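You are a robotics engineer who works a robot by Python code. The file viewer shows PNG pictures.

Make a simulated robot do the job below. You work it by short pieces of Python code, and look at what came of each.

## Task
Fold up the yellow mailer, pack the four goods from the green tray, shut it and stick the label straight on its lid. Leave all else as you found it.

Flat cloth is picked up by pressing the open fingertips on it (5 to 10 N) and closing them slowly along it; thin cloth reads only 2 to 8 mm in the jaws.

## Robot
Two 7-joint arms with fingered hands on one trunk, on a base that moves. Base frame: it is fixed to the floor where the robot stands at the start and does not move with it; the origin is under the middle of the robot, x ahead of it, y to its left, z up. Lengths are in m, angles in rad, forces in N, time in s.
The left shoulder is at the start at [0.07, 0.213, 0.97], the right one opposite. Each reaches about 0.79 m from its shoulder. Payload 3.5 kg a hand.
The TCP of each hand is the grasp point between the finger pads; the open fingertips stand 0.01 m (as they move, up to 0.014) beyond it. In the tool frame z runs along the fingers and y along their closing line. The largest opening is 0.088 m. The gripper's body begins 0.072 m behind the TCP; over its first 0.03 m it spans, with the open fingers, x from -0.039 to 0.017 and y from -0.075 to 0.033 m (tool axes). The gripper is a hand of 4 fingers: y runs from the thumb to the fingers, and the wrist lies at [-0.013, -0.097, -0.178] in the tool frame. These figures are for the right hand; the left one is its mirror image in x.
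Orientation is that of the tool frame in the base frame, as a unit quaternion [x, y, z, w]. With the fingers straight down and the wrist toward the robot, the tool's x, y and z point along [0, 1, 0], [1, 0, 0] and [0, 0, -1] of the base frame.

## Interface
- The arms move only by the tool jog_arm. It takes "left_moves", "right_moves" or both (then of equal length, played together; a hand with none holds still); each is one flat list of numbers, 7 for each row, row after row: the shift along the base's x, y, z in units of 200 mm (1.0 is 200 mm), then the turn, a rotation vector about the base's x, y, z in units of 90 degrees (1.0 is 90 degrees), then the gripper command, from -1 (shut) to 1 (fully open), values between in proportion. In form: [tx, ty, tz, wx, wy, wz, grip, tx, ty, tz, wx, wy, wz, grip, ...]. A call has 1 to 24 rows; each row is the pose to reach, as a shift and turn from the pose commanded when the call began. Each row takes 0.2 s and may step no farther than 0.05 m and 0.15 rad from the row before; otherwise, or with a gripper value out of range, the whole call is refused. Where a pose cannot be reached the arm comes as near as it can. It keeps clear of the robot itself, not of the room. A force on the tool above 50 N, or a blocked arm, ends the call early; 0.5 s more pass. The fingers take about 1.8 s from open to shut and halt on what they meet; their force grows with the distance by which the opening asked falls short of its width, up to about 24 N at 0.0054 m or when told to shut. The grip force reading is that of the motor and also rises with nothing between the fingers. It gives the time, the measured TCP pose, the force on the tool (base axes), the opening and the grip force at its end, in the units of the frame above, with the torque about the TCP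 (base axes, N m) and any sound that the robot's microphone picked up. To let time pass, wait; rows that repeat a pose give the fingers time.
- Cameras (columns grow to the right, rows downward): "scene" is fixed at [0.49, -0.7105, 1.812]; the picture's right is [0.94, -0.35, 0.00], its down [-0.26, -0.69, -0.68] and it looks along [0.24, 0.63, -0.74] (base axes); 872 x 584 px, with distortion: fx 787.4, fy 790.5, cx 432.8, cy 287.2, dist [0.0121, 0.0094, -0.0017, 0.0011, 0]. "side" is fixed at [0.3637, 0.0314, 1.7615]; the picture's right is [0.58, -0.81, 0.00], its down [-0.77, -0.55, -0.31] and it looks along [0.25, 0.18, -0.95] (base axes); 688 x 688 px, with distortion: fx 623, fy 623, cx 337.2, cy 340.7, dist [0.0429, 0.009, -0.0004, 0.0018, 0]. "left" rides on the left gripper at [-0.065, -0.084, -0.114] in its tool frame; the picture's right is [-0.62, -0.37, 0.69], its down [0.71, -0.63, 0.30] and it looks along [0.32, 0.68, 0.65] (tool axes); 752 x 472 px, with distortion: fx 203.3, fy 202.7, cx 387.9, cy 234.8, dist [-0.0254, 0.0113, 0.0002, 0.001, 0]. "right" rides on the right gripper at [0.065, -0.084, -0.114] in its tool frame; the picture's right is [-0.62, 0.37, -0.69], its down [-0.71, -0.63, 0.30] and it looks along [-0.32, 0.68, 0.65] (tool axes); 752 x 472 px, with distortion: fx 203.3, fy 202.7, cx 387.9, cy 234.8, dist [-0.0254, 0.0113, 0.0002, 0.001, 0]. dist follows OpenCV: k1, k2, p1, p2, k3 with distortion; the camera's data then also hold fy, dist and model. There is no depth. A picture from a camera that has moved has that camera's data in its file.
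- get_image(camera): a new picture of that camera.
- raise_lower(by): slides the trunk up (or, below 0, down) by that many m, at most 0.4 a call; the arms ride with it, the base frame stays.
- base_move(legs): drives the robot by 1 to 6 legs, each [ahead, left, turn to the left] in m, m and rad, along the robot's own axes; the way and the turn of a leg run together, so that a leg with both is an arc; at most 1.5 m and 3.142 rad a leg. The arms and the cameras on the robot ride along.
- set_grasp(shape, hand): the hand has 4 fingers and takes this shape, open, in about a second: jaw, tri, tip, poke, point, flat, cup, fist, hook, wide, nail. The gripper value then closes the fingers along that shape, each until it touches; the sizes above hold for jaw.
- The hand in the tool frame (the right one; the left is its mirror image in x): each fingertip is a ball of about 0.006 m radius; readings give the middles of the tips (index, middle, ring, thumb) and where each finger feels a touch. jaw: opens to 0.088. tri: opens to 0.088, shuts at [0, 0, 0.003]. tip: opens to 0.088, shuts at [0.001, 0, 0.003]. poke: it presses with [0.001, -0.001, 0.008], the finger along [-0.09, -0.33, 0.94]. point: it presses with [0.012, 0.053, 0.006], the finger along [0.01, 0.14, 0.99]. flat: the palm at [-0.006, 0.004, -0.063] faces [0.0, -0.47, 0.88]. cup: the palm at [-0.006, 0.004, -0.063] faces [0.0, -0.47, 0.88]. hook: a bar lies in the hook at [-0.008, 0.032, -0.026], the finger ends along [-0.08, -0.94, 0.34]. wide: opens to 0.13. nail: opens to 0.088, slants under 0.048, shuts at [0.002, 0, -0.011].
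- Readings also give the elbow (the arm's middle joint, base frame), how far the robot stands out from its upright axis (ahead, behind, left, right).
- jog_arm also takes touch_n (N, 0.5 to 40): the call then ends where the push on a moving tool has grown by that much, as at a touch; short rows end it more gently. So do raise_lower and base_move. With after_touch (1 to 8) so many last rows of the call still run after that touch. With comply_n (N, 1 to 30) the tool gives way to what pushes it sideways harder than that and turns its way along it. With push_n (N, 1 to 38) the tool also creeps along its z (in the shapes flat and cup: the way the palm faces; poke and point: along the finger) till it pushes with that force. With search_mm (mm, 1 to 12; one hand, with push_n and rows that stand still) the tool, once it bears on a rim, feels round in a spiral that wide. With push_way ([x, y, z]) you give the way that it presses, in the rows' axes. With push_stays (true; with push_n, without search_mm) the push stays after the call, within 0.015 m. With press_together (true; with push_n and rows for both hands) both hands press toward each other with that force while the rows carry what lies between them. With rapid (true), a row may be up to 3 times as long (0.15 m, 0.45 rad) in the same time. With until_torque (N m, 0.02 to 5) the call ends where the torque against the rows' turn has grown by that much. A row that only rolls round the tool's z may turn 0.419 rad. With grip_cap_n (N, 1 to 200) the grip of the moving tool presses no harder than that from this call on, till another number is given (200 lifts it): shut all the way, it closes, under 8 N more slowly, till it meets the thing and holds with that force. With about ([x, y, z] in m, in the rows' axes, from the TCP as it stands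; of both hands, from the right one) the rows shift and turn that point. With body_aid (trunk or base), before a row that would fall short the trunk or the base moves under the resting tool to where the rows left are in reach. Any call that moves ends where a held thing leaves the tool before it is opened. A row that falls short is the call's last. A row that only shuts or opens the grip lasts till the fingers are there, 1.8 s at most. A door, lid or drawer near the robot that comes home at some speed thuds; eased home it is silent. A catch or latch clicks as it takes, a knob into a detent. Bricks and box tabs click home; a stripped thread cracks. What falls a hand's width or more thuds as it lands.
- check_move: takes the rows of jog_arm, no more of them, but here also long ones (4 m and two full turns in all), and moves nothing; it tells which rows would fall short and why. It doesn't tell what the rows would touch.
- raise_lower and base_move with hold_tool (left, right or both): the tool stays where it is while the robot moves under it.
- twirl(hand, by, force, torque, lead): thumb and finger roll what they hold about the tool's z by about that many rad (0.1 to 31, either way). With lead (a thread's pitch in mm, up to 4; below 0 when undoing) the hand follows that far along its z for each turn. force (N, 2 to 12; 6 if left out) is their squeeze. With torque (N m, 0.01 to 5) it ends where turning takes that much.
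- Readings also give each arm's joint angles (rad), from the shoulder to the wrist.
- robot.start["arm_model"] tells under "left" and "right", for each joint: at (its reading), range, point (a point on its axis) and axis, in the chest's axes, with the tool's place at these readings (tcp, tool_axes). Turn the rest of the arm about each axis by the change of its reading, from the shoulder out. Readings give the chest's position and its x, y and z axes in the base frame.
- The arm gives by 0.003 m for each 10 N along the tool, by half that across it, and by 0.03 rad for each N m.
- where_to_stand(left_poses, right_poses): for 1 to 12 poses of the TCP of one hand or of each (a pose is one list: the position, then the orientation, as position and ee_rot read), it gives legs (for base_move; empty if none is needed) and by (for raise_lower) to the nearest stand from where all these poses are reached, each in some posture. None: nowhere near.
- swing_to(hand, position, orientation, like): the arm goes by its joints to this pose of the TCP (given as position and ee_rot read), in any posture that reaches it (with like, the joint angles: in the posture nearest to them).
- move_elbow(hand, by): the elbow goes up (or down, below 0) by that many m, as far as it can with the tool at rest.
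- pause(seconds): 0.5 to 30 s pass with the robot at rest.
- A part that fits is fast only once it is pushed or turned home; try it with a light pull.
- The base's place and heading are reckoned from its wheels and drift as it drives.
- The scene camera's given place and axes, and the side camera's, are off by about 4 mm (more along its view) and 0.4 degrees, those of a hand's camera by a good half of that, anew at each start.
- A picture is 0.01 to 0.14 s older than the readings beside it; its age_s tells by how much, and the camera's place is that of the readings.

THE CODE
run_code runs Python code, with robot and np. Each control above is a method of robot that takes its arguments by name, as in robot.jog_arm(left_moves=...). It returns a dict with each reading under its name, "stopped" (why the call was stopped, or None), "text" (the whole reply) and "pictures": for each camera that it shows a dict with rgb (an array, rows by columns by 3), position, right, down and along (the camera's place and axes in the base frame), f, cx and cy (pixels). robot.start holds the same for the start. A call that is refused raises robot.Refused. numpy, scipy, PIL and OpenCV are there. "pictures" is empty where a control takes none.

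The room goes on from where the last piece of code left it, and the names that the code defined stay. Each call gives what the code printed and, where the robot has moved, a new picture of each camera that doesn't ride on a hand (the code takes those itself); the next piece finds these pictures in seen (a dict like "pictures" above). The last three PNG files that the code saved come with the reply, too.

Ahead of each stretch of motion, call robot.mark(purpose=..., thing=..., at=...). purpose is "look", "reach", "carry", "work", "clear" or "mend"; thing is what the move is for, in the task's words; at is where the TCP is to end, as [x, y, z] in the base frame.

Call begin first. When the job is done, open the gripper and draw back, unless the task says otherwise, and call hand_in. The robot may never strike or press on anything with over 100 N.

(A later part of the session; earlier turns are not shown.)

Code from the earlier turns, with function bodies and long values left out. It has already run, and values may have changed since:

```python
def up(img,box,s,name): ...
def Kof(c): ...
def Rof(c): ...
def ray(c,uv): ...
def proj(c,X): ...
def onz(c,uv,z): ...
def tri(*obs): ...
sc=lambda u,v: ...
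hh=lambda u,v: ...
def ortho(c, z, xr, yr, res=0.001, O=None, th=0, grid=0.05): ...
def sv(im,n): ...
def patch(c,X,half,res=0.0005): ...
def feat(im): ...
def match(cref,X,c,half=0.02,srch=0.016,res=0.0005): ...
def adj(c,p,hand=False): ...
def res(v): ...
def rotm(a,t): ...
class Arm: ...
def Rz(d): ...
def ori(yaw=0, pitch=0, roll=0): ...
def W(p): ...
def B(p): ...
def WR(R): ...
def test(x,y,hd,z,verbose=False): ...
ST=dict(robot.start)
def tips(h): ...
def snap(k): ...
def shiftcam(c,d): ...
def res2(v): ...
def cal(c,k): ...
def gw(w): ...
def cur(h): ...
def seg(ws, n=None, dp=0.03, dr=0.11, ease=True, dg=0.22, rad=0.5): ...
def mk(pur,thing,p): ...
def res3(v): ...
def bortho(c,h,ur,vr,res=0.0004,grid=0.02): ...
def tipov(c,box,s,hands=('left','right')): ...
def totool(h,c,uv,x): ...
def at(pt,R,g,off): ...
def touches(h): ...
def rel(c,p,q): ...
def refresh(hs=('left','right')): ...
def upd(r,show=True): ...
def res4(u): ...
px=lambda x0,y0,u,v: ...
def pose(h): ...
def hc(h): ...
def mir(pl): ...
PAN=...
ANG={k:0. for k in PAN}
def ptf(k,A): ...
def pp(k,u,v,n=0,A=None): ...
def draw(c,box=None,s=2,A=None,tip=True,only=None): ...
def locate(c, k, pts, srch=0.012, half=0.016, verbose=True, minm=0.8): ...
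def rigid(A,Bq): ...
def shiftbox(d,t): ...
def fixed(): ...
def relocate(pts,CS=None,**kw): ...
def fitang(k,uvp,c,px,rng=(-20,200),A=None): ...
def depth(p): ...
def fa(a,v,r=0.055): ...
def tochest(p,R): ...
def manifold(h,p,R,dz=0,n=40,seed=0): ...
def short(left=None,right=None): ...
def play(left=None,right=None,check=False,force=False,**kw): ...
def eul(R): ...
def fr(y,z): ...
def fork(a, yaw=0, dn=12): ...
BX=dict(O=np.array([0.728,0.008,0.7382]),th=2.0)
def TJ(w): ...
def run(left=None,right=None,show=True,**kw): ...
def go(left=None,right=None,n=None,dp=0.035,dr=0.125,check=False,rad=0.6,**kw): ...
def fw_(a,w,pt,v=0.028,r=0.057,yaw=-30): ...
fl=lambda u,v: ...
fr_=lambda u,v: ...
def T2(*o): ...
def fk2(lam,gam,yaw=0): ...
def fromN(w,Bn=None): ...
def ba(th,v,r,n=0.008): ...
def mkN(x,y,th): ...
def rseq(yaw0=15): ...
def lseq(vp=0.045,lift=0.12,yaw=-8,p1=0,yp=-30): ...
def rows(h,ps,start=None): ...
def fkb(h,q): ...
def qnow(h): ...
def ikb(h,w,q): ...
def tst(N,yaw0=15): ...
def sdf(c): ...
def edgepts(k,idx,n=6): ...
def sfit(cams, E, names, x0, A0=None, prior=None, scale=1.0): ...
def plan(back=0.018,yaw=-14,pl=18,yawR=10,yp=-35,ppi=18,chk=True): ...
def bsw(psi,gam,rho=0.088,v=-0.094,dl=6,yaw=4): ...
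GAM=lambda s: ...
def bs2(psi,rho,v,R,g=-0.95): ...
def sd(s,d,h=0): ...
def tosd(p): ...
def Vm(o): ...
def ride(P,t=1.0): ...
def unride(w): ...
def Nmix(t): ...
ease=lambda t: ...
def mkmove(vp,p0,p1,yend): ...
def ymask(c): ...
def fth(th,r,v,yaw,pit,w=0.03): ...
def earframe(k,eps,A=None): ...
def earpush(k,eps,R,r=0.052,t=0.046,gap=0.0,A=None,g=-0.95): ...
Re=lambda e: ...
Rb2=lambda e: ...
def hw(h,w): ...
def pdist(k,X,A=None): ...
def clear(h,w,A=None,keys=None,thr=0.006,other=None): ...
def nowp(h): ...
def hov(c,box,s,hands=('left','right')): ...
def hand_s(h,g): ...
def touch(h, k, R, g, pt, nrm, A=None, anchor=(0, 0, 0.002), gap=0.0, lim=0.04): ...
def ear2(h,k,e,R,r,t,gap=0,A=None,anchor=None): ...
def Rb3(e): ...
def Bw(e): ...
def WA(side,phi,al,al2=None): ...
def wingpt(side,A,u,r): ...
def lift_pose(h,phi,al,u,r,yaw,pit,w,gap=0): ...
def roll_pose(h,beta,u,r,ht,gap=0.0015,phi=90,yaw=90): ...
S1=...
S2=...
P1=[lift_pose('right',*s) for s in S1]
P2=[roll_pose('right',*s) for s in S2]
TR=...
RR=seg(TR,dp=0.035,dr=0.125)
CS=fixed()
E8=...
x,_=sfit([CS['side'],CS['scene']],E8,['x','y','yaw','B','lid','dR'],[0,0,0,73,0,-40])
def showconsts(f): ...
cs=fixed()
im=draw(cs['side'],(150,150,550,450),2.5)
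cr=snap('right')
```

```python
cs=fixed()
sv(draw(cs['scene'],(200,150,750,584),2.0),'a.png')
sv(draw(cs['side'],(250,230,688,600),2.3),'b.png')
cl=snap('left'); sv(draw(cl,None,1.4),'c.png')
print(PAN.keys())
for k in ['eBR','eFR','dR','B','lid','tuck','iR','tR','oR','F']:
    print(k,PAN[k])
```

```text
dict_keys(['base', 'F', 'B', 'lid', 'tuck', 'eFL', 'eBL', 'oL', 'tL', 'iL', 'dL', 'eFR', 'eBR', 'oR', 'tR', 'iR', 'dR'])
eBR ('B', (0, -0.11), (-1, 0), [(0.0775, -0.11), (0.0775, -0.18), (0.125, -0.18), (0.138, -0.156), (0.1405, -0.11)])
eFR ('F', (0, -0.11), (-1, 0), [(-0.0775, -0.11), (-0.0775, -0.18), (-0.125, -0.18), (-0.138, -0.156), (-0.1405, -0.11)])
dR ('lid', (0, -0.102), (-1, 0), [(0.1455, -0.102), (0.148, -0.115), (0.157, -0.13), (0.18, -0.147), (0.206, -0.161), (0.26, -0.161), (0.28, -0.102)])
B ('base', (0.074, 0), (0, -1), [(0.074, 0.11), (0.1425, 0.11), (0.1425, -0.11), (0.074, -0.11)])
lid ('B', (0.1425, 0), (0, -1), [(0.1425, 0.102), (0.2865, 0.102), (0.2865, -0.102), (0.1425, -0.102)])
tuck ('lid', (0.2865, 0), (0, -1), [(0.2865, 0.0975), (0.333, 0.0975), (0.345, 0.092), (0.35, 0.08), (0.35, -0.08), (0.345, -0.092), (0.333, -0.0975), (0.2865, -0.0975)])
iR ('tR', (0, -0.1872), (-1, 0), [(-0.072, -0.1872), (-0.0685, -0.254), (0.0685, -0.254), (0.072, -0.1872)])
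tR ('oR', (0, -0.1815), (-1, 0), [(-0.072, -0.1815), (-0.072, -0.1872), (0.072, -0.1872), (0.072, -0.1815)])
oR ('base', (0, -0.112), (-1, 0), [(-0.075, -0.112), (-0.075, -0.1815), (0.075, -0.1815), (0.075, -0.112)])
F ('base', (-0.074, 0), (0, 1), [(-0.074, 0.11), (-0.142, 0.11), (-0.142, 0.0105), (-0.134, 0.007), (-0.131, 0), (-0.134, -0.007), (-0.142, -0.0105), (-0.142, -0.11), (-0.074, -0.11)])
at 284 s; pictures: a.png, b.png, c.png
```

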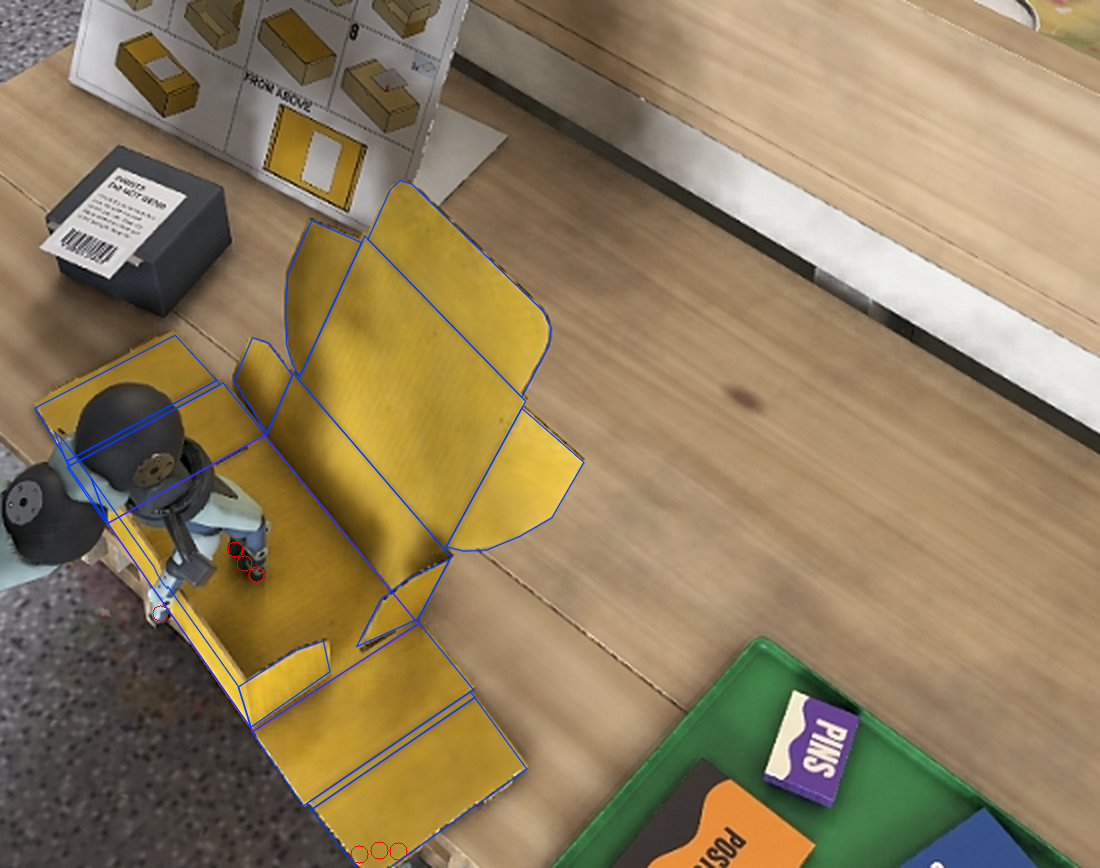

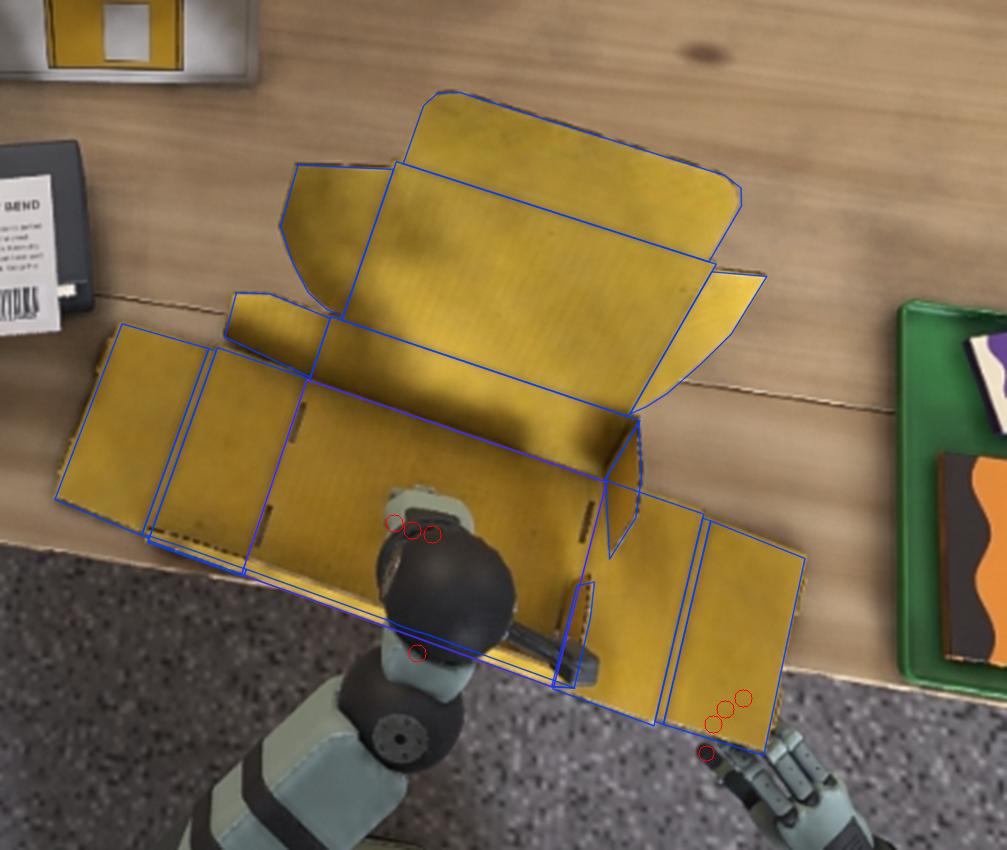

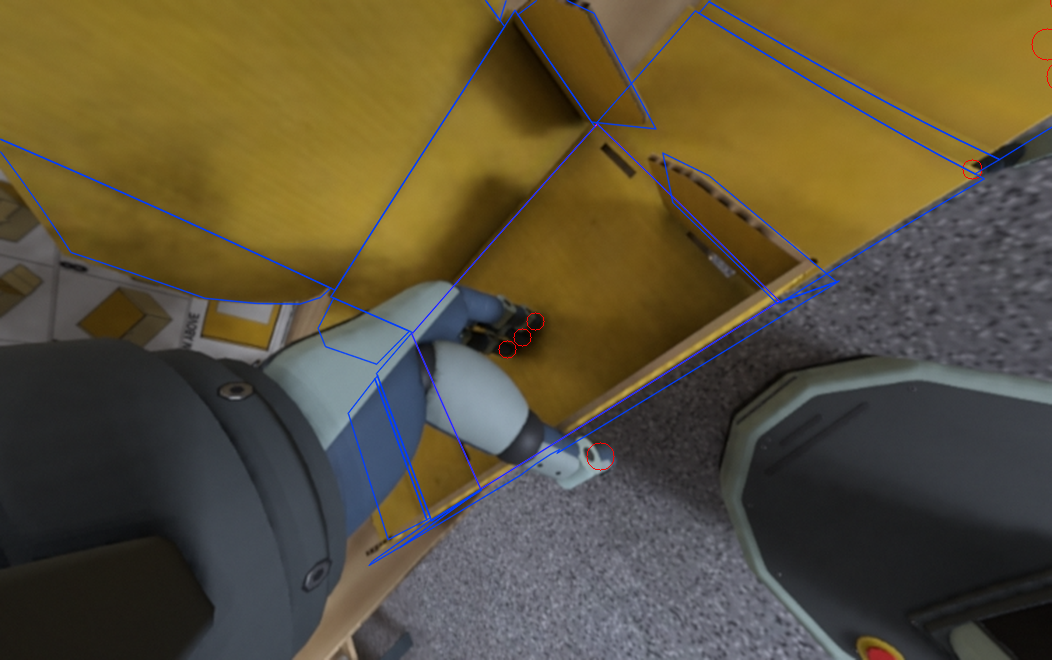

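```python
print({k:ST[k] for k in ST if k.startswith('left') and 'joint' not in k})
wl=nowp('left'); wc=cur('left')
print(wl[0],eul(wl[1]),wl[2]); print(wc[0],eul(wc[1]),wc[2])
print(tips('left'))
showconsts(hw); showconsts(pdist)
X,r_,N=hw('left',wl)
print(set(N))
for F in [84,86,88,90,92,94,96]:
    A=dict(ANG); A['F']=F
    print(F,clear('left',wl,A,['F'],thr=0.02))
```

```text
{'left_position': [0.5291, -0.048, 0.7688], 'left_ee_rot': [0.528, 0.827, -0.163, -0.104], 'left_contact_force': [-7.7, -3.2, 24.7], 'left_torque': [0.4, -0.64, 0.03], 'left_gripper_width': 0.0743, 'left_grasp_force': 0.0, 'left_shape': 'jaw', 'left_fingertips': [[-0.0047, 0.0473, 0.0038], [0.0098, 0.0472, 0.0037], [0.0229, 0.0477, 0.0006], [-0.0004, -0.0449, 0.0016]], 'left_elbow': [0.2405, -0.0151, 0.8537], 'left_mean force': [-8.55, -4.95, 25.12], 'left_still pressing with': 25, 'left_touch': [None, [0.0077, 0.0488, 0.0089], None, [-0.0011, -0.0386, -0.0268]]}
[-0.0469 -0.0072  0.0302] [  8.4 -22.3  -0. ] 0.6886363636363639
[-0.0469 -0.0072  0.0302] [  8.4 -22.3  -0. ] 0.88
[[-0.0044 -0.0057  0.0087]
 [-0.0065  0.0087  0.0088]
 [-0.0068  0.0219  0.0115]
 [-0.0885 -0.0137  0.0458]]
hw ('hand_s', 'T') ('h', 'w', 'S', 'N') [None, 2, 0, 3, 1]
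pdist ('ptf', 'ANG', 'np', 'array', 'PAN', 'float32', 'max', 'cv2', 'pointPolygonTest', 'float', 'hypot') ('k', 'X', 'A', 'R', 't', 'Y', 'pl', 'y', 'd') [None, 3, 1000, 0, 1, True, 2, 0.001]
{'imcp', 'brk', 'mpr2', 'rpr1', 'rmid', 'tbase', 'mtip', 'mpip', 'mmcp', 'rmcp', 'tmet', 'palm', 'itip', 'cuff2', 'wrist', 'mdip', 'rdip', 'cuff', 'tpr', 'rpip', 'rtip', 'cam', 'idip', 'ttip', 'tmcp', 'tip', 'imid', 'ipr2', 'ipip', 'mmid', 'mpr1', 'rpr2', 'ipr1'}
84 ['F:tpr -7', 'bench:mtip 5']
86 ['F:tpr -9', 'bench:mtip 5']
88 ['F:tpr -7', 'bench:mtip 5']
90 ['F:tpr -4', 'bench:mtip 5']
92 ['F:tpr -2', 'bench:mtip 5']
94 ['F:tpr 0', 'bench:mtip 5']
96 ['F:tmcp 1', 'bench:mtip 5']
at 284 s; pictures: none, as the robot has not moved
```

```python
def Fang(w):
    lo=None
    for F in np.arange(100,70,-0.5):
        A=dict(ANG); A['F']=F
        X,r_,N=hw('left',w)
        m=np.array([n.startswith('t') for n in N])
        d=pdist('F',X[m],A)-r_[m]
        if d.min()<-0.0002 and F<97: return F+0.5,np.array(N)[m][d.argmin()]
    return None
print(wl[0]+wl[1]@np.array([-0.0011,-0.0386,-0.0268]))
print(Fang(wl))
Xl,_,Nl=hw('left',wl); mt=Xl[list(Nl).index('mtip')]; print(mt)
for dg in [0,0.12]:
  for dp in [-10,-5,0,5,10,14]:
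    R=ori(8.4,-22.3+dp); g=wl[2]+dg
    X,_,N=hw('left',(np.zeros(3),R,g)); p=mt-X[list(N).index('mtip')]
    w=(p,R,g); X,_,N=hw('left',w)
    print(dg,dp,np.round(p,4),Fang(w),np.round(X[list(N).index('ttip')],3))
for k in ['left','right']:
    print([np.round(j['range'],2).tolist() for j in robot.start['arm_model'][k]['joints']] if 'joints' in robot.start['arm_model'][k] else robot.start['arm_model'][k].keys())
```

```text
[-0.072  -0.012   0.0697]
(np.float64(94.0), np.str_('tpr'))
[-0.0099  0.0074  0.011 ]
0 -10 [-0.043  -0.0066  0.0366] (np.float64(94.0), np.str_('tip')) [-0.081 -0.012  0.058]
0 -5 [-0.0451 -0.0069  0.0335] (np.float64(96.5), np.str_('tpr')) [-0.084 -0.013  0.052]
0 0 [-0.0469 -0.0072  0.0302] (np.float64(94.0), np.str_('tpr')) [-0.088 -0.013  0.045]
0 5 [-0.0484 -0.0074  0.0267] (np.float64(96.0), np.str_('tmcp')) [-0.09  -0.014  0.038]
0 10 [-0.0496 -0.0076  0.0232] (np.float64(97.0), np.str_('tmet')) [-0.092 -0.014  0.031]
0 14 [-0.0504 -0.0077  0.0202] (np.float64(97.0), np.str_('tmet')) [-0.093 -0.014  0.025]
0.12 -10 [-0.0453 -0.007   0.038 ] (np.float64(89.5), np.str_('tip')) [-0.085 -0.013  0.061]
0.12 -5 [-0.0474 -0.0073  0.0347] (np.float64(91.5), np.str_('tpr')) [-0.089 -0.013  0.054]
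0.12 0 [-0.0493 -0.0076  0.0312] (np.float64(90.5), np.str_('tpr')) [-0.092 -0.014  0.047]
0.12 5 [-0.0509 -0.0078  0.0275] (np.float64(93.0), np.str_('tmcp')) [-0.095 -0.014  0.039]
0.12 10 [-0.0522 -0.008   0.0237] (np.float64(97.0), np.str_('tmet')) [-0.097 -0.015  0.032]
0.12 14 [-0.0529 -0.0081  0.0206] (np.float64(97.0), np.str_('tmet')) [-0.099 -0.015  0.025]
dict_keys(['at', 'range', 'point', 'axis', 'slides', 'tcp', 'tool_axes'])
dict_keys(['at', 'range', 'point', 'axis', 'slides', 'tcp', 'tool_axes'])
at 284 s; pictures: none, as the robot has not moved
```

```python
p,R,g=cur('left')
tg=(p+np.array([-0.0047,-0.0005,0.0]),R,1.0)
mk('work','yellow mailer: hold the front wall upright',tg[0])
rws=[(p+(tg[0]-p)*t,R,g+(1-g)*t) for t in (0.4,0.8,1.0,1.0)]
r=play(left=rws,push_n=25,push_way=[0,0,-1],push_stays=True)
print(tips('left'), ST['left_touch'])
cs=fixed(); cl=snap('left')
A=dict(ANG); A['F']=88
sv(draw(cl,(300,0,700,330),2.6,A),'c.png')
sv(draw(cs['side'],(330,380,600,560),3.6,A),'b.png')
sv(draw(cs['scene'],(230,380,470,560),4,A),'a.png')
```

```text
t 290.5 stopped: None
  l box [-0.0507 -0.0076  0.031 ] F [-6.8 -0.4 25.7] w 0.0754 gf 0.1 q [0.386, 0.052, 2.491, 1.789, -0.435, 1.873, -2.955]
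  r box [-0.0622 -0.2433 -0.0683] F [-0.4  0.2 -0.2] w 0.0796 gf 0.1 q [0.101, 0.419, 2.211, 0.654, -1.166, -1.358, -1.702]
  | left_still pressing with: 25
  | left_touch: [-, [0.0085, 0.0524, 0.01], -, [-0.0036, -0.039, -0.0254]]
[[-0.0057 -0.0062  0.0106]
 [-0.0074  0.0077  0.01  ]
 [-0.0088  0.0215  0.0114]
 [-0.0923 -0.0143  0.047 ]] [None, [0.0085, 0.0524, 0.01], None, [-0.0036, -0.039, -0.0254]]
at 294 s; pictures: scene, side, c.png, b.png, a.png
```

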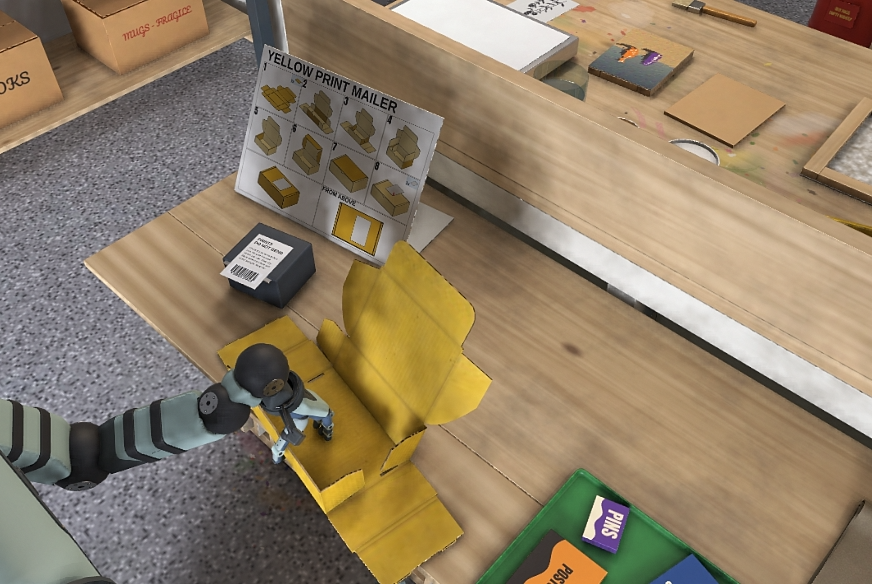

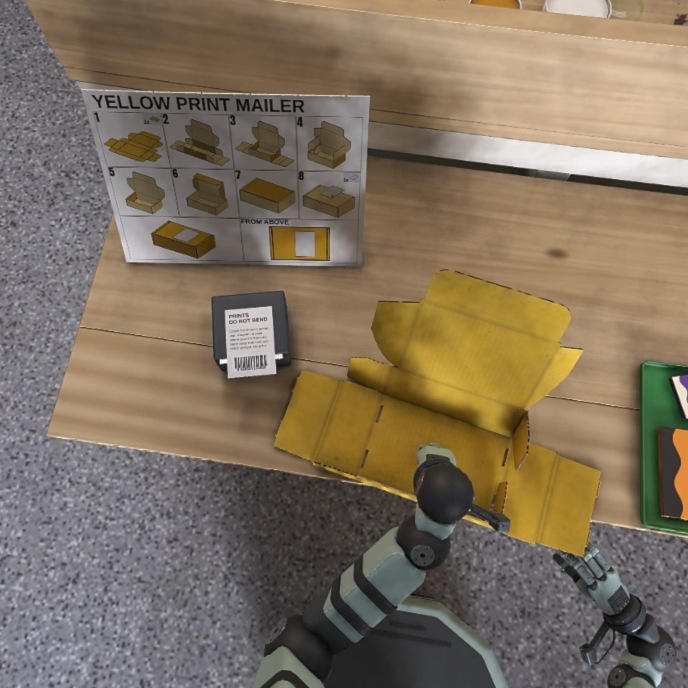

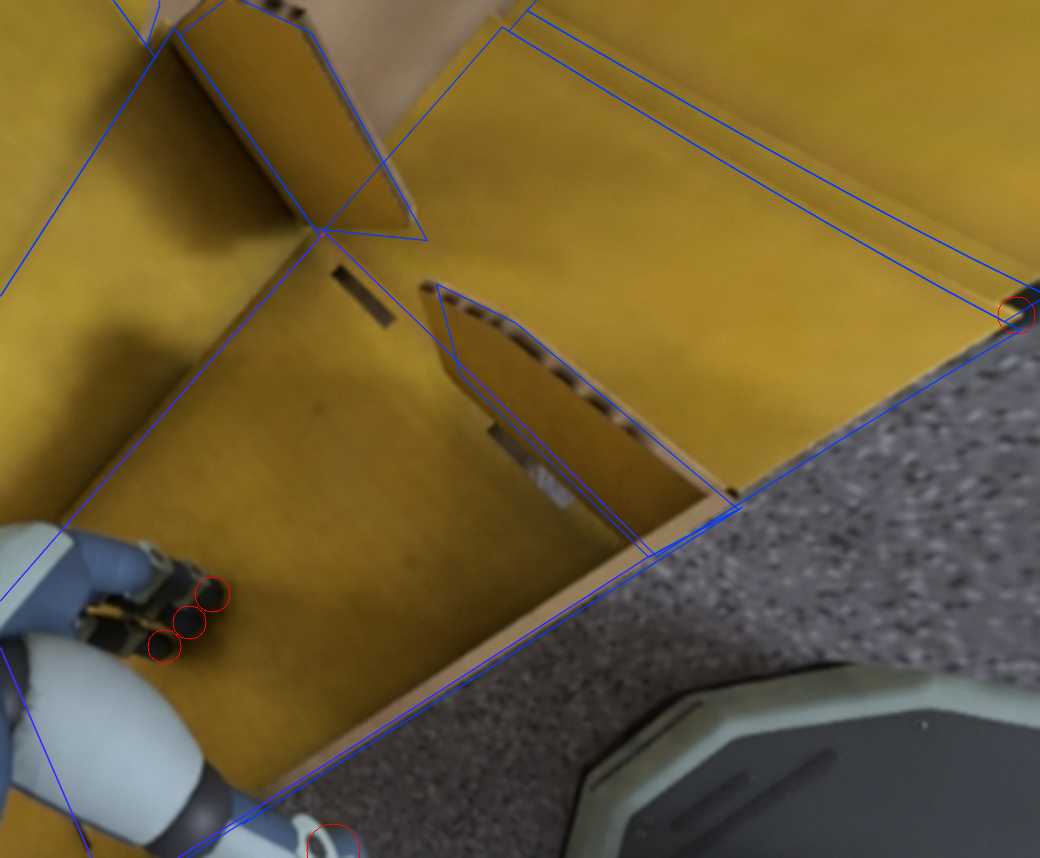

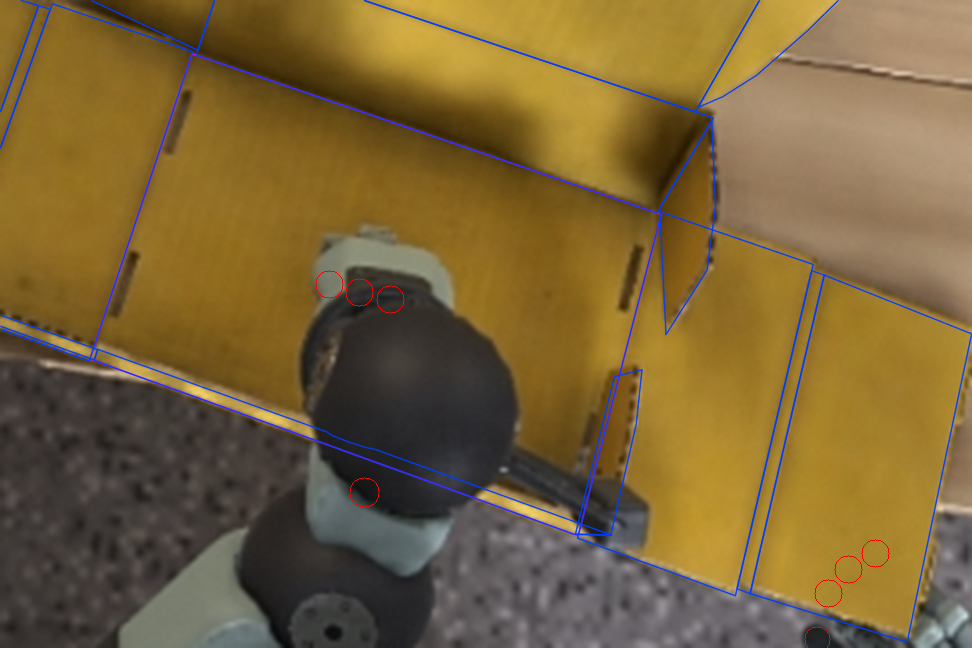

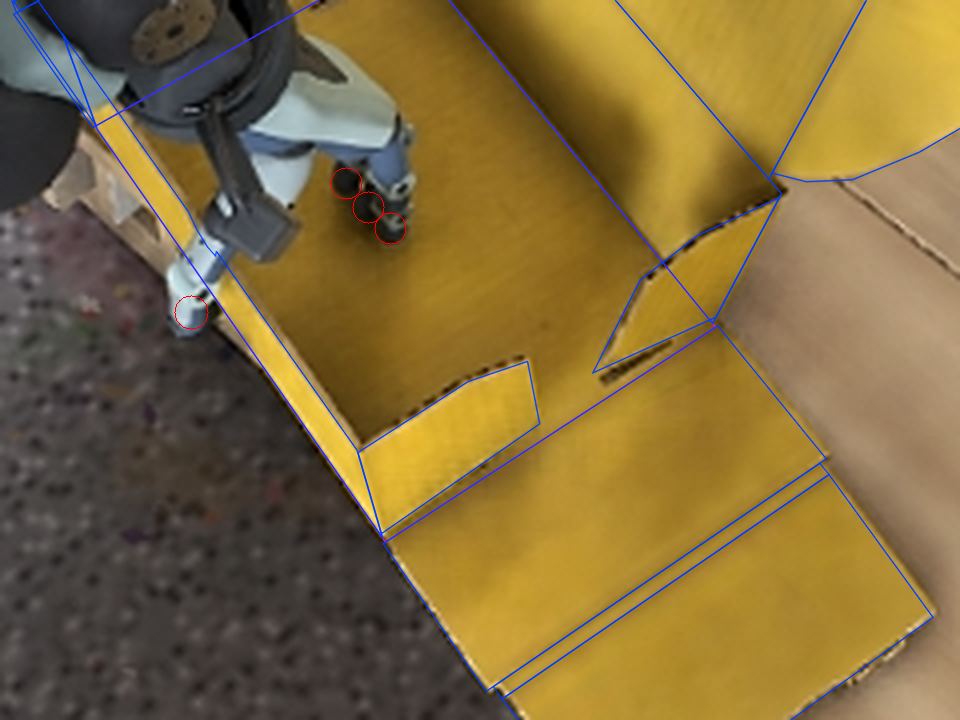

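```python
print(B(np.array(cl['position'])))
wl=nowp('left'); print(wl[0]+wl[1]@np.array(ST['left_touch'][3]))
ANG['F']=89
# back-project a few hand-camera points
def bp(c,uv,h): return B(onz(c,uv,BX['O'][2]+h))
def z2o(x,y): return (300+x/2.6,y/2.6)
for nm,xy,h in [('Ftop in',(520,613),0.068),('Ftop out',(533,628),0.068),('oR front edge',(850,420),0.002),('oR front edge2',(1000,325),0.002),('slot f a',(492,428),0.002),('slot f b',(570,502),0.002),('slot b a',(337,271),.002),('slot b b',(392,322),.002),('oR back edge',(440,80),.002)]:
    print(nm,np.round(bp(cl,z2o(*xy),h),4))
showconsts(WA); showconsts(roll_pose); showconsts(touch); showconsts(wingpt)
for s,(w,A) in zip(S1,P1): print(s,np.round(w[0],3),eul(w[1]),round(w[2],2),{k:round(A[k]) for k in ('oR','tR','iR')})
for s,(w,A) in zip(S2,P2): print(s,np.round(w[0],3),eul(w[1]),round(w[2],2),{k:round(A[k]) for k in ('oR','tR','iR')})
```

```text
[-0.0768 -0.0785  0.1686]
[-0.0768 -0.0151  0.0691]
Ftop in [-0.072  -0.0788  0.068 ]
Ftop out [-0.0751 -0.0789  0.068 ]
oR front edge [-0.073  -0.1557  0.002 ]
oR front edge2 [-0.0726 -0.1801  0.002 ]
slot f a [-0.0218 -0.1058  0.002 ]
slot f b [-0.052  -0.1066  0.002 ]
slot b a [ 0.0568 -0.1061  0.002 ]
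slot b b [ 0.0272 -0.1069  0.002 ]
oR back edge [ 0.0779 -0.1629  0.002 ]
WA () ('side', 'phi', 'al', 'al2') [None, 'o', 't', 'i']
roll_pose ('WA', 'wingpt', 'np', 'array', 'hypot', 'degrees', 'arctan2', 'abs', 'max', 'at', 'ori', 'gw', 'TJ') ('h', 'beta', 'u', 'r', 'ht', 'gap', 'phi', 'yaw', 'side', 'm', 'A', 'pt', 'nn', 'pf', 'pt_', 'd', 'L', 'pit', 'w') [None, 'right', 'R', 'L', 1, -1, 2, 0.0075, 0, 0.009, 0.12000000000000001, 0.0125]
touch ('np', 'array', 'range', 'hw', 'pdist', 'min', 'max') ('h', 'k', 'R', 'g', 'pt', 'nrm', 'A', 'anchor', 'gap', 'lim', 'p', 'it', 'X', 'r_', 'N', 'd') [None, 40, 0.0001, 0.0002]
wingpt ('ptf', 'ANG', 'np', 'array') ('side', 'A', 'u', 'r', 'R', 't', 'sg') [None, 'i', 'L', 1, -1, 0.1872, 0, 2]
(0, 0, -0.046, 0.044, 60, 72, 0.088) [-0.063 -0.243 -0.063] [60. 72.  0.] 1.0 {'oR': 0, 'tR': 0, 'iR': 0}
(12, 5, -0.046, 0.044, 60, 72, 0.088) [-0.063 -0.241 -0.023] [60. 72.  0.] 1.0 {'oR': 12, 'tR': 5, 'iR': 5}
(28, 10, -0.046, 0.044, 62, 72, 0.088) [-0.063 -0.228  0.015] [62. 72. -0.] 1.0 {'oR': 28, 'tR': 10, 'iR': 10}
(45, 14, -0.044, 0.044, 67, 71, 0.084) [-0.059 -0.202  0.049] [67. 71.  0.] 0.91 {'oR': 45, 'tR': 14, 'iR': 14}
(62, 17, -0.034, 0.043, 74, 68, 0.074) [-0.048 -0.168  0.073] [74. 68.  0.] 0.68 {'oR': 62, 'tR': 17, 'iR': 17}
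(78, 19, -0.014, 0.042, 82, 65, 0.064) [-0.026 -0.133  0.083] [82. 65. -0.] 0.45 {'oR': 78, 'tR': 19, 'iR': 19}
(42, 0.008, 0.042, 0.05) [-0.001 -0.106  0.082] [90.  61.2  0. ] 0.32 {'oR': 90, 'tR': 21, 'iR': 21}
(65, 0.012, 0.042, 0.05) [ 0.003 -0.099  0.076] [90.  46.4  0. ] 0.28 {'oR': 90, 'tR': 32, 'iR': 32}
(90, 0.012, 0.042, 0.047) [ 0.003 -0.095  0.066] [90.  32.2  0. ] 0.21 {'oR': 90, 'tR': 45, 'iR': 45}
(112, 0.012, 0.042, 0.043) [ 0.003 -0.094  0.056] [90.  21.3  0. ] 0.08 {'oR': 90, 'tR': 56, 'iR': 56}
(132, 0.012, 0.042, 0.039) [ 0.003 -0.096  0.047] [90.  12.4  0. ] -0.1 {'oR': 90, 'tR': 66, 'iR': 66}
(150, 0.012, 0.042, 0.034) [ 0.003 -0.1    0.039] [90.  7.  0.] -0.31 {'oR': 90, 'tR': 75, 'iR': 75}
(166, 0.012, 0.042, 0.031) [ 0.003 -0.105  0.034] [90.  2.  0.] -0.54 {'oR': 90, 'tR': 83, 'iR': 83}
at 294 s; pictures: none, as the robot has not moved
```

```python
P1x=[lift_pose('right',*s) for s in S1+[(90,18,0.0,0.042,86,63,0.058)]]
for w,A in P1x:
    AA=dict(ANG); AA.update({k:A[k] for k in ('oR','tR','iR')})
    print(np.round(w[0],3),clear('right',w,AA,thr=0.008,other=nowp('left')))
def lidpush(b,r=0.243,v=-0.07,yaw=75,pit=62,gap=0.0,g=-0.9):
    A=dict(ANG); A.update({'B':b,'lid':0,'tuck':0,'oR':45,'tR':3,'iR':3})
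    pt=pp('tuck',0.074+r,v,0,A); a=np.radians(b); nn=np.array([np.sin(a),0,-np.cos(a)])
    return touch('right','tuck',ori(yaw,pit),g,pt,nn,A,(0.005,0.006,0.003),gap),A
for yaw,pit in [(75,62),(90,62),(90,45),(100,55)]:
    print(yaw,pit)
    for b in (61,75,90,102):
        w,A=lidpush(b,yaw=yaw,pit=pit)
        print('  ',b,np.round(w[0],3),clear('right',w,A,thr=0.015,other=nowp('left')), np.round(ikb('right',w,qnow('right'))[0],2))
A=dict(ANG); A['B']=102; print(clear('left',nowp('left'),A,['lid','B','tuck'],thr=0.05))
print(robot.start['arm_model']['right']['range'])
```

```text
[-0.063 -0.243 -0.063] ['iR:mpip 0']
[-0.063 -0.241 -0.023] ['iR:mdip -0']
[-0.063 -0.228  0.015] ['iR:itip -0']
[-0.059 -0.202  0.049] ['iR:itip -0']
[-0.048 -0.168  0.073] ['iR:itip 0']
[-0.026 -0.133  0.083] ['iR:itip -0']
[-0.01  -0.11   0.085] ['eFR:ttip 7', 'oR:ttip 4', 'iR:itip 0']
75 62
   61 [ 0.222 -0.077  0.195] ['tuck:ipr1 0'] [ 1.18  0.26  1.77  0.38 -0.25 -1.08 -1.74]
   75 [ 0.161 -0.077  0.226] ['tuck:ipr1 0'] [ 1.34  0.6   1.25  1.1  -0.69 -0.57 -1.44]
   90 [ 0.089 -0.077  0.24 ] ['lid:tpr 11', 'tuck:ipip -0'] [ 1.43  0.8   1.17  1.58 -0.63 -0.36 -1.62]
   102 [ 0.039 -0.077  0.237] ['lid:tpr 11', 'tuck:tip 0'] [ 1.43  0.89  1.14  1.81 -0.62 -0.26 -1.75]
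90 62
   61 [ 0.217 -0.075  0.198] ['tuck:ipr1 0'] [ 1.23  0.31  1.78  0.44 -0.   -1.28 -1.88]
   75 [ 0.157 -0.075  0.228] ['tuck:ipip -0'] [ 1.23  0.4   1.53  0.63 -0.62 -1.13 -1.34]
   90 [ 0.087 -0.075  0.24 ] ['lid:tip 13', 'tuck:ipip -0'] [ 1.39  0.68  1.22  1.28 -0.69 -0.75 -1.43]
   102 [ 0.035 -0.075  0.236] ['lid:tip 10', 'tuck:itip 0'] [ 1.44  0.8   1.14  1.58 -0.65 -0.62 -1.57]
90 45
   61 [ 0.22  -0.076  0.199] ['tuck:ipr1 -0'] [ 1.37  0.12  1.47  0.08 -0.   -1.39 -1.76]
   75 [ 0.158 -0.076  0.229] ['tuck:ipip 0'] [ 1.5   0.48  1.17  0.85 -0.45 -0.96 -1.37]
   90 [ 0.087 -0.076  0.242] ['tuck:ipip -0'] [ 1.66  0.71  1.08  1.41 -0.35 -0.68 -1.51]
   102 [ 0.035 -0.076  0.238] ['lid:ttip 14', 'tuck:itip -0'] [ 1.7   0.83  1.06  1.69 -0.28 -0.54 -1.6 ]
100 55
   61 [ 0.216 -0.075  0.2  ] ['tuck:ipip 0'] [ 1.32  0.27  1.61  0.37 -0.   -1.44 -1.81]
   75 [ 0.156 -0.075  0.229] ['tuck:ipip 0'] [ 1.35  0.18  1.61  0.2  -0.   -1.54 -1.79]
   90 [ 0.088 -0.075  0.241] ['tuck:idip -0'] [ 1.44  0.59  1.23  1.08 -0.64 -1.01 -1.34]
   102 [ 0.036 -0.075  0.237] ['lid:ttip 13', 'tuck:itip -0'] [ 1.53  0.72  1.11  1.43 -0.58 -0.83 -1.48]
['lid:palm 48', 'bench:mtip 6']
[[-1.15192, 2.96706], [-0.40143, 2.56563], [-2.56563, 2.56563], [0.03491, 2.51327], [-1.46608, 1.46608], [-2.00713, 2.00713], [-3.00197, 3.00197]]
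at 294 s; pictures: none, as the robot has not moved
```

```python
def lidhook(b,r=0.255,v=-0.068,yaw=35,pit=35,w=0.04,gap=0.0):
    A=dict(ANG); A.update({'B':b,'lid':0,'tuck':0,'oR':45,'tR':3,'iR':3})
    pt=pp('tuck',0.074+r,v,0,A); a=np.radians(b); nn=np.array([np.sin(a),0,-np.cos(a)])
    R=ori(yaw,pit); g=gw(w)
    X,r_,N=hw('right',(np.zeros(3),R,g)); 
    m=np.array([n[0] in 'imr' for n in N])
    p=pt-X[list(N).index('mtip')]+nn*0.03
    for it in range(60):
        d=(pdist('tuck',X[m]+p,A)-r_[m]).min()
        if d<gap+0.0003: break
        p=p-nn*min(max(d-gap,0.0003),0.004)
    return (p,R,g),A
q=qnow('right')
for yaw,pits,w in [(35,(40,32,22,15),0.05),(50,(45,38,28,20),0.05),(20,(40,32,22,12),0.045)]:
    print(yaw,pits,w)
    for b,pit in zip((61,75,90,102),pits):
        ww,A=lidhook(b,yaw=yaw,pit=pit,w=w)
        mf=manifold('right',ww[0],ww[1],n=12)
        print('  ',b,np.round(ww[0],3),clear('right',ww,A,thr=0.015,other=nowp('left')), np.round(ikb('right',ww,np.array([1.2,.6,1.3,1.2,-.6,-.4,-1.5]))[0],2), len(mf))
for yaw,pit in [(62,60),(65,70)]:
    print(yaw,pit)
    for b in (61,75,90,102):
        w,A=lidpush(b,v=-0.078,yaw=yaw,pit=pit)
        print('  ',b,np.round(w[0],3),clear('right',w,A,thr=0.015,other=nowp('left')), np.round(ikb('right',w,qnow('right'))[0],2))
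```

```text
35 (40, 32, 22, 15) 0.05
   61 [ 0.198 -0.075  0.192] ['lid:tip -8', 'tuck:ipip -8', 'dR:tip -2'] [ 1.6   0.6   1.14  1.55 -0.14  0.51 -1.41] 7
   75 [ 0.141 -0.077  0.226] ['lid:ttip 1', 'tuck:ipip -4', 'dR:ttip 7'] [ 1.77  0.67  1.2   1.81  0.26  0.61 -1.17] 6
   90 [ 0.066 -0.078  0.247] ['tuck:ipip 0'] [ 1.97  0.63  1.25  2.03  0.72  0.58 -0.73] 8
   102 [ 0.005 -0.078  0.248] ['tuck:itip -0'] [ 2.15  0.52  1.19  2.18  0.9   0.48 -0.39] 6
50 (45, 38, 28, 20) 0.05
   61 [ 0.202 -0.081  0.19 ] ['lid:tpr 2', 'tuck:ipip -9', 'dR:tip -3'] [ 1.55  0.63  1.08  1.39 -0.35  0.09 -1.49] 7
   75 [ 0.145 -0.082  0.223] ['lid:ttip -6', 'tuck:ipip -5', 'dR:ttip -4'] [ 1.73  0.75  1.1   1.72 -0.09  0.25 -1.44] 7
   90 [ 0.074 -0.084  0.244] ['lid:ttip 15', 'tuck:ipip 0'] [ 1.89  0.81  1.17  2.    0.3   0.37 -1.22] 8
   102 [ 0.012 -0.085  0.246] ['tuck:itip 0'] [ 2.    0.77  1.23  2.17  0.59  0.4  -0.96] 9
20 (40, 32, 22, 12) 0.045
   61 [ 0.198 -0.068  0.193] ['lid:tip -6', 'tuck:ipip -8', 'dR:tip 15'] [ 1.54  0.51  1.25  1.58  0.    0.89 -1.33] 6
   75 [ 0.142 -0.068  0.227] ['lid:ttip 2', 'tuck:ipr1 -2'] [ 1.69  0.53  1.38  1.8   0.64  0.93 -0.85] 5
   90 [ 0.062 -0.069  0.248] ['tuck:ipip 0'] [ 2.15  0.32  1.1   2.    1.    0.64 -0.1 ] 7
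   102 [ 0.003 -0.069  0.25 ] ['tuck:itip -0'] [2.33 0.23 1.07 2.11 1.03 0.36 0.12] 5
62 60
   61 [ 0.222 -0.085  0.194] ['tuck:ipr1 0'] [ 1.28  0.49  1.26  0.88 -0.67 -0.43 -1.43]
   75 [ 0.16  -0.085  0.226] ['lid:tpr 14', 'tuck:ipip 0'] [ 1.4   0.73  1.19  1.42 -0.61 -0.2  -1.6 ]
   90 [ 0.09  -0.085  0.24 ] ['lid:tip 11', 'tuck:ipip 0'] [ 1.43  0.88  1.18  1.79 -0.59 -0.03 -1.76]
   102 [ 0.042 -0.085  0.238] ['lid:tip 13', 'tuck:tip 0'] [ 1.4   0.95  1.16  2.   -0.61  0.06 -1.88]
65 70
   61 [ 0.219 -0.085  0.195] ['tuck:ipip 0', 'dR:tmcp 12'] [ 1.08  0.34  1.58  0.57 -0.76 -0.74 -1.46]
   75 [ 0.161 -0.085  0.225] ['lid:tpr 14', 'tuck:ipip 0', 'dR:tmcp 11'] [ 1.23  0.64  1.31  1.22 -0.8  -0.37 -1.57]
   90 [ 0.092 -0.085  0.239] ['lid:tpr 8', 'tuck:ipip 0', 'dR:tpr 13'] [ 1.27  0.82  1.25  1.65 -0.78 -0.2  -1.76]
   102 [ 0.041 -0.085  0.237] ['lid:tpr 8', 'tuck:tip 0', 'dR:tpr 14'] [ 1.24  0.9   1.22  1.87 -0.8  -0.13 -1.91]
at 294 s; pictures: none, as the robot has not moved
```

```python
ws=[cur('right')]+[w for w,A in P1x]
rw=seg(ws,dp=0.022,dr=0.09)
print(len(rw), short(right=rw))
mk('work','yellow mailer: crease the right side wall up',ws[-1][0])
r=play(right=rw)
print(ST['right_touch'])
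cs=fixed(); cl=snap('left'); cr=snap('right')
A=dict(ANG); A.update({'oR':90,'tR':18,'iR':18})
sv(draw(cl,(300,0,752,330),2.3,A),'c.png')
sv(draw(cr,(150,0,650,400),2.0,A),'b.png')
sv(draw(cs['scene'],(260,330,520,580),3.6,A),'a.png')
```

```text
14 None
t 299.6 stopped: None
  l box [-0.0502 -0.0074  0.0311] F [-7.  -0.7 24.8] w 0.0739 gf 0.1 q [0.386, 0.054, 2.492, 1.791, -0.435, 1.878, -2.957]
  r box [-0.0094 -0.1107  0.084 ] F [-0.8 -2.1  0.5] w 0.054 gf 0.0 q [0.829, 0.838, 1.517, 1.494, -0.501, -0.785, -1.988]
  | left_still pressing with: 25
  | left_touch: [-, [0.0077, 0.0518, 0.0091], -, [-0.0017, -0.0386, -0.0261]]
  | right_touch: [-, [-0.0058, 0.0326, 0.0088], -, -]
[None, [-0.0058, 0.0326, 0.0088], None, None]
at 303 s; pictures: scene, side, c.png, b.png, a.png
```

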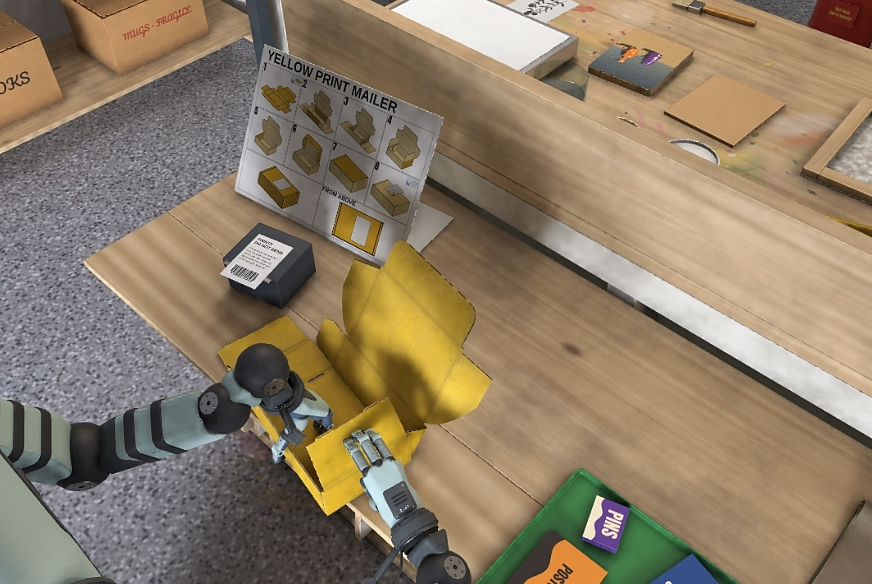

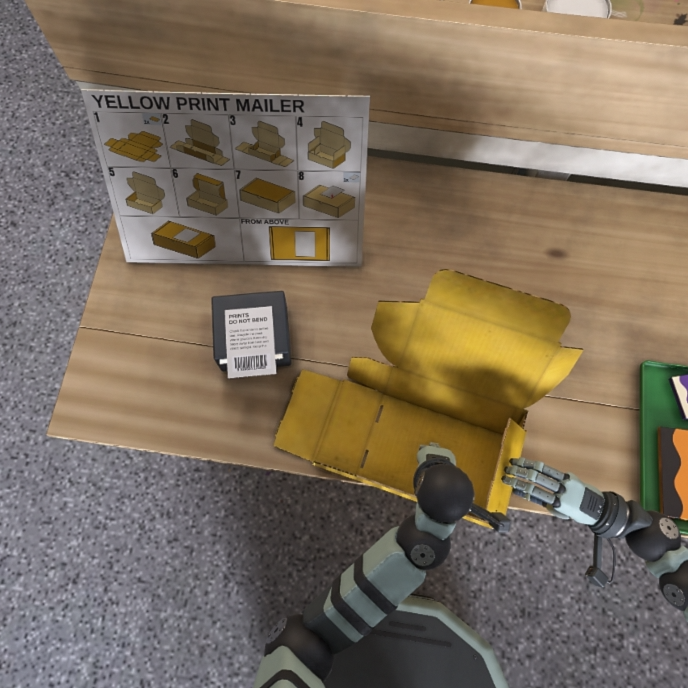

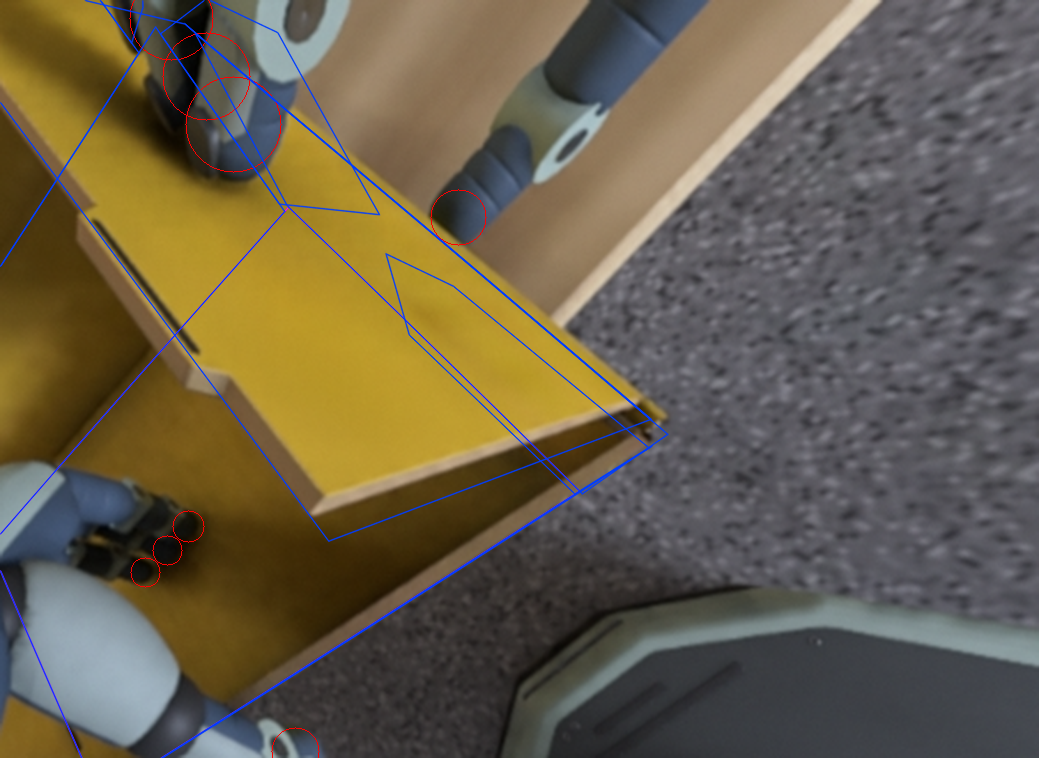

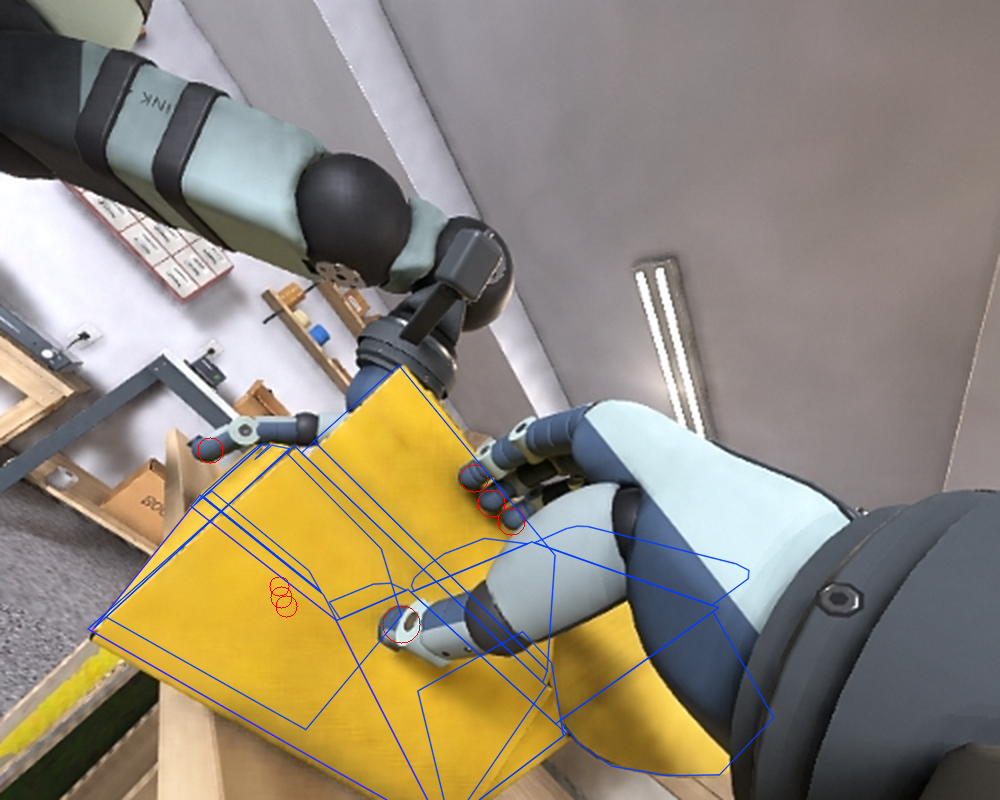

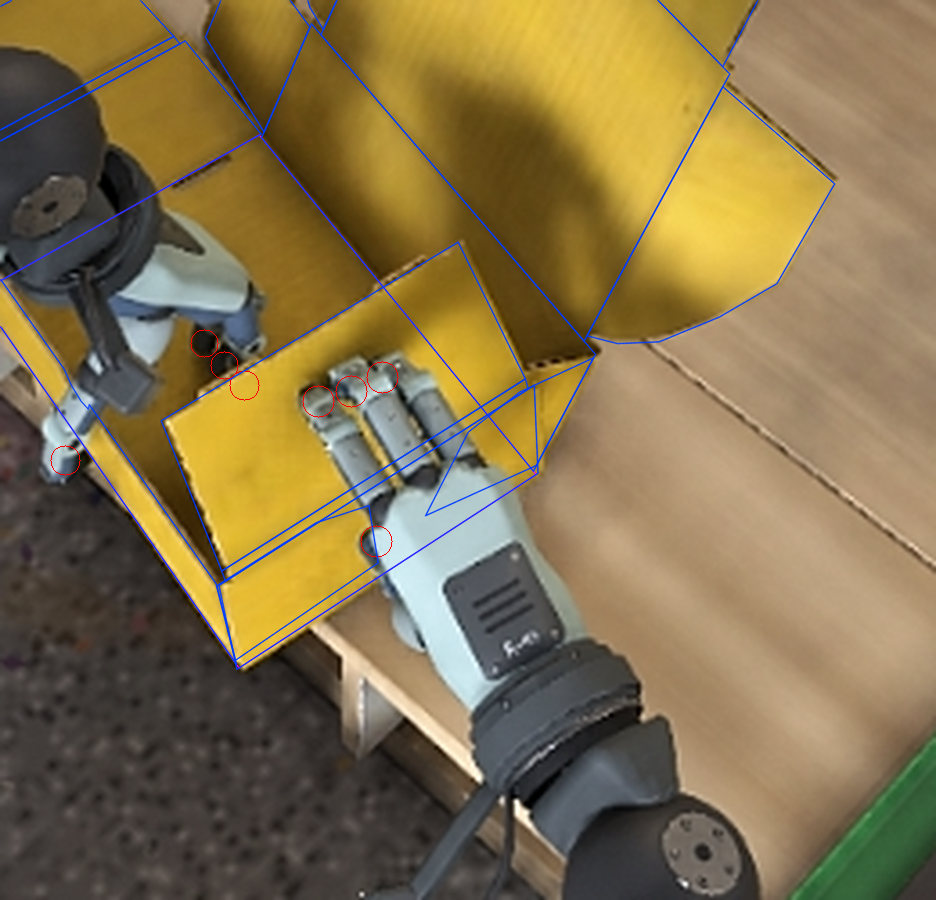

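```python
back=[(np.array([-0.022,-0.15,0.08]),ori(80,64),0.35),(np.array([-0.015,-0.215,0.085]),ori(74,64),0.2),(np.array([0.03,-0.255,0.135]),ori(68,61),-0.4),
      (np.array([0.14,-0.235,0.205]),ori(64,57),-0.9),(np.array([0.232,-0.165,0.215]),ori(63,55),-0.9),(np.array([0.243,-0.10,0.2]),ori(63,55),-0.9)]
arc=[lidpush(b,v=-0.078,yaw=y,pit=55,gap=g_) for b,y,g_ in [(61,64,0.004),(70,66,0),(80,69,0),(91,72,0),(102,75,0)]]
ws=[cur('right')]+back+[w for w,A in arc]
rw=seg(ws,dp=0.036,dr=0.1)
print(len(rw),short(right=rw))
A0=dict(ANG); A0.update({'oR':47,'tR':5,'iR':5})
for w in rw: print(np.round(w[0],3),round(w[2],2),clear('right',w,A0,thr=0.02,other=nowp('left')))
```

```text
Traceback (most recent call last):
  File "code131", line 7, in <module>
    print(len(rw),short(right=rw))
                  ~~~~~^^^^^^^^^^
  File "code45", line 7, in short
    t=robot.check_move(**a)['text']
      ~~~~~~~~~~~~~~~~^^^^^
Refused: moves must be a list of 7 to 168 entries
at 303 s; pictures: none, as the robot has not moved
```

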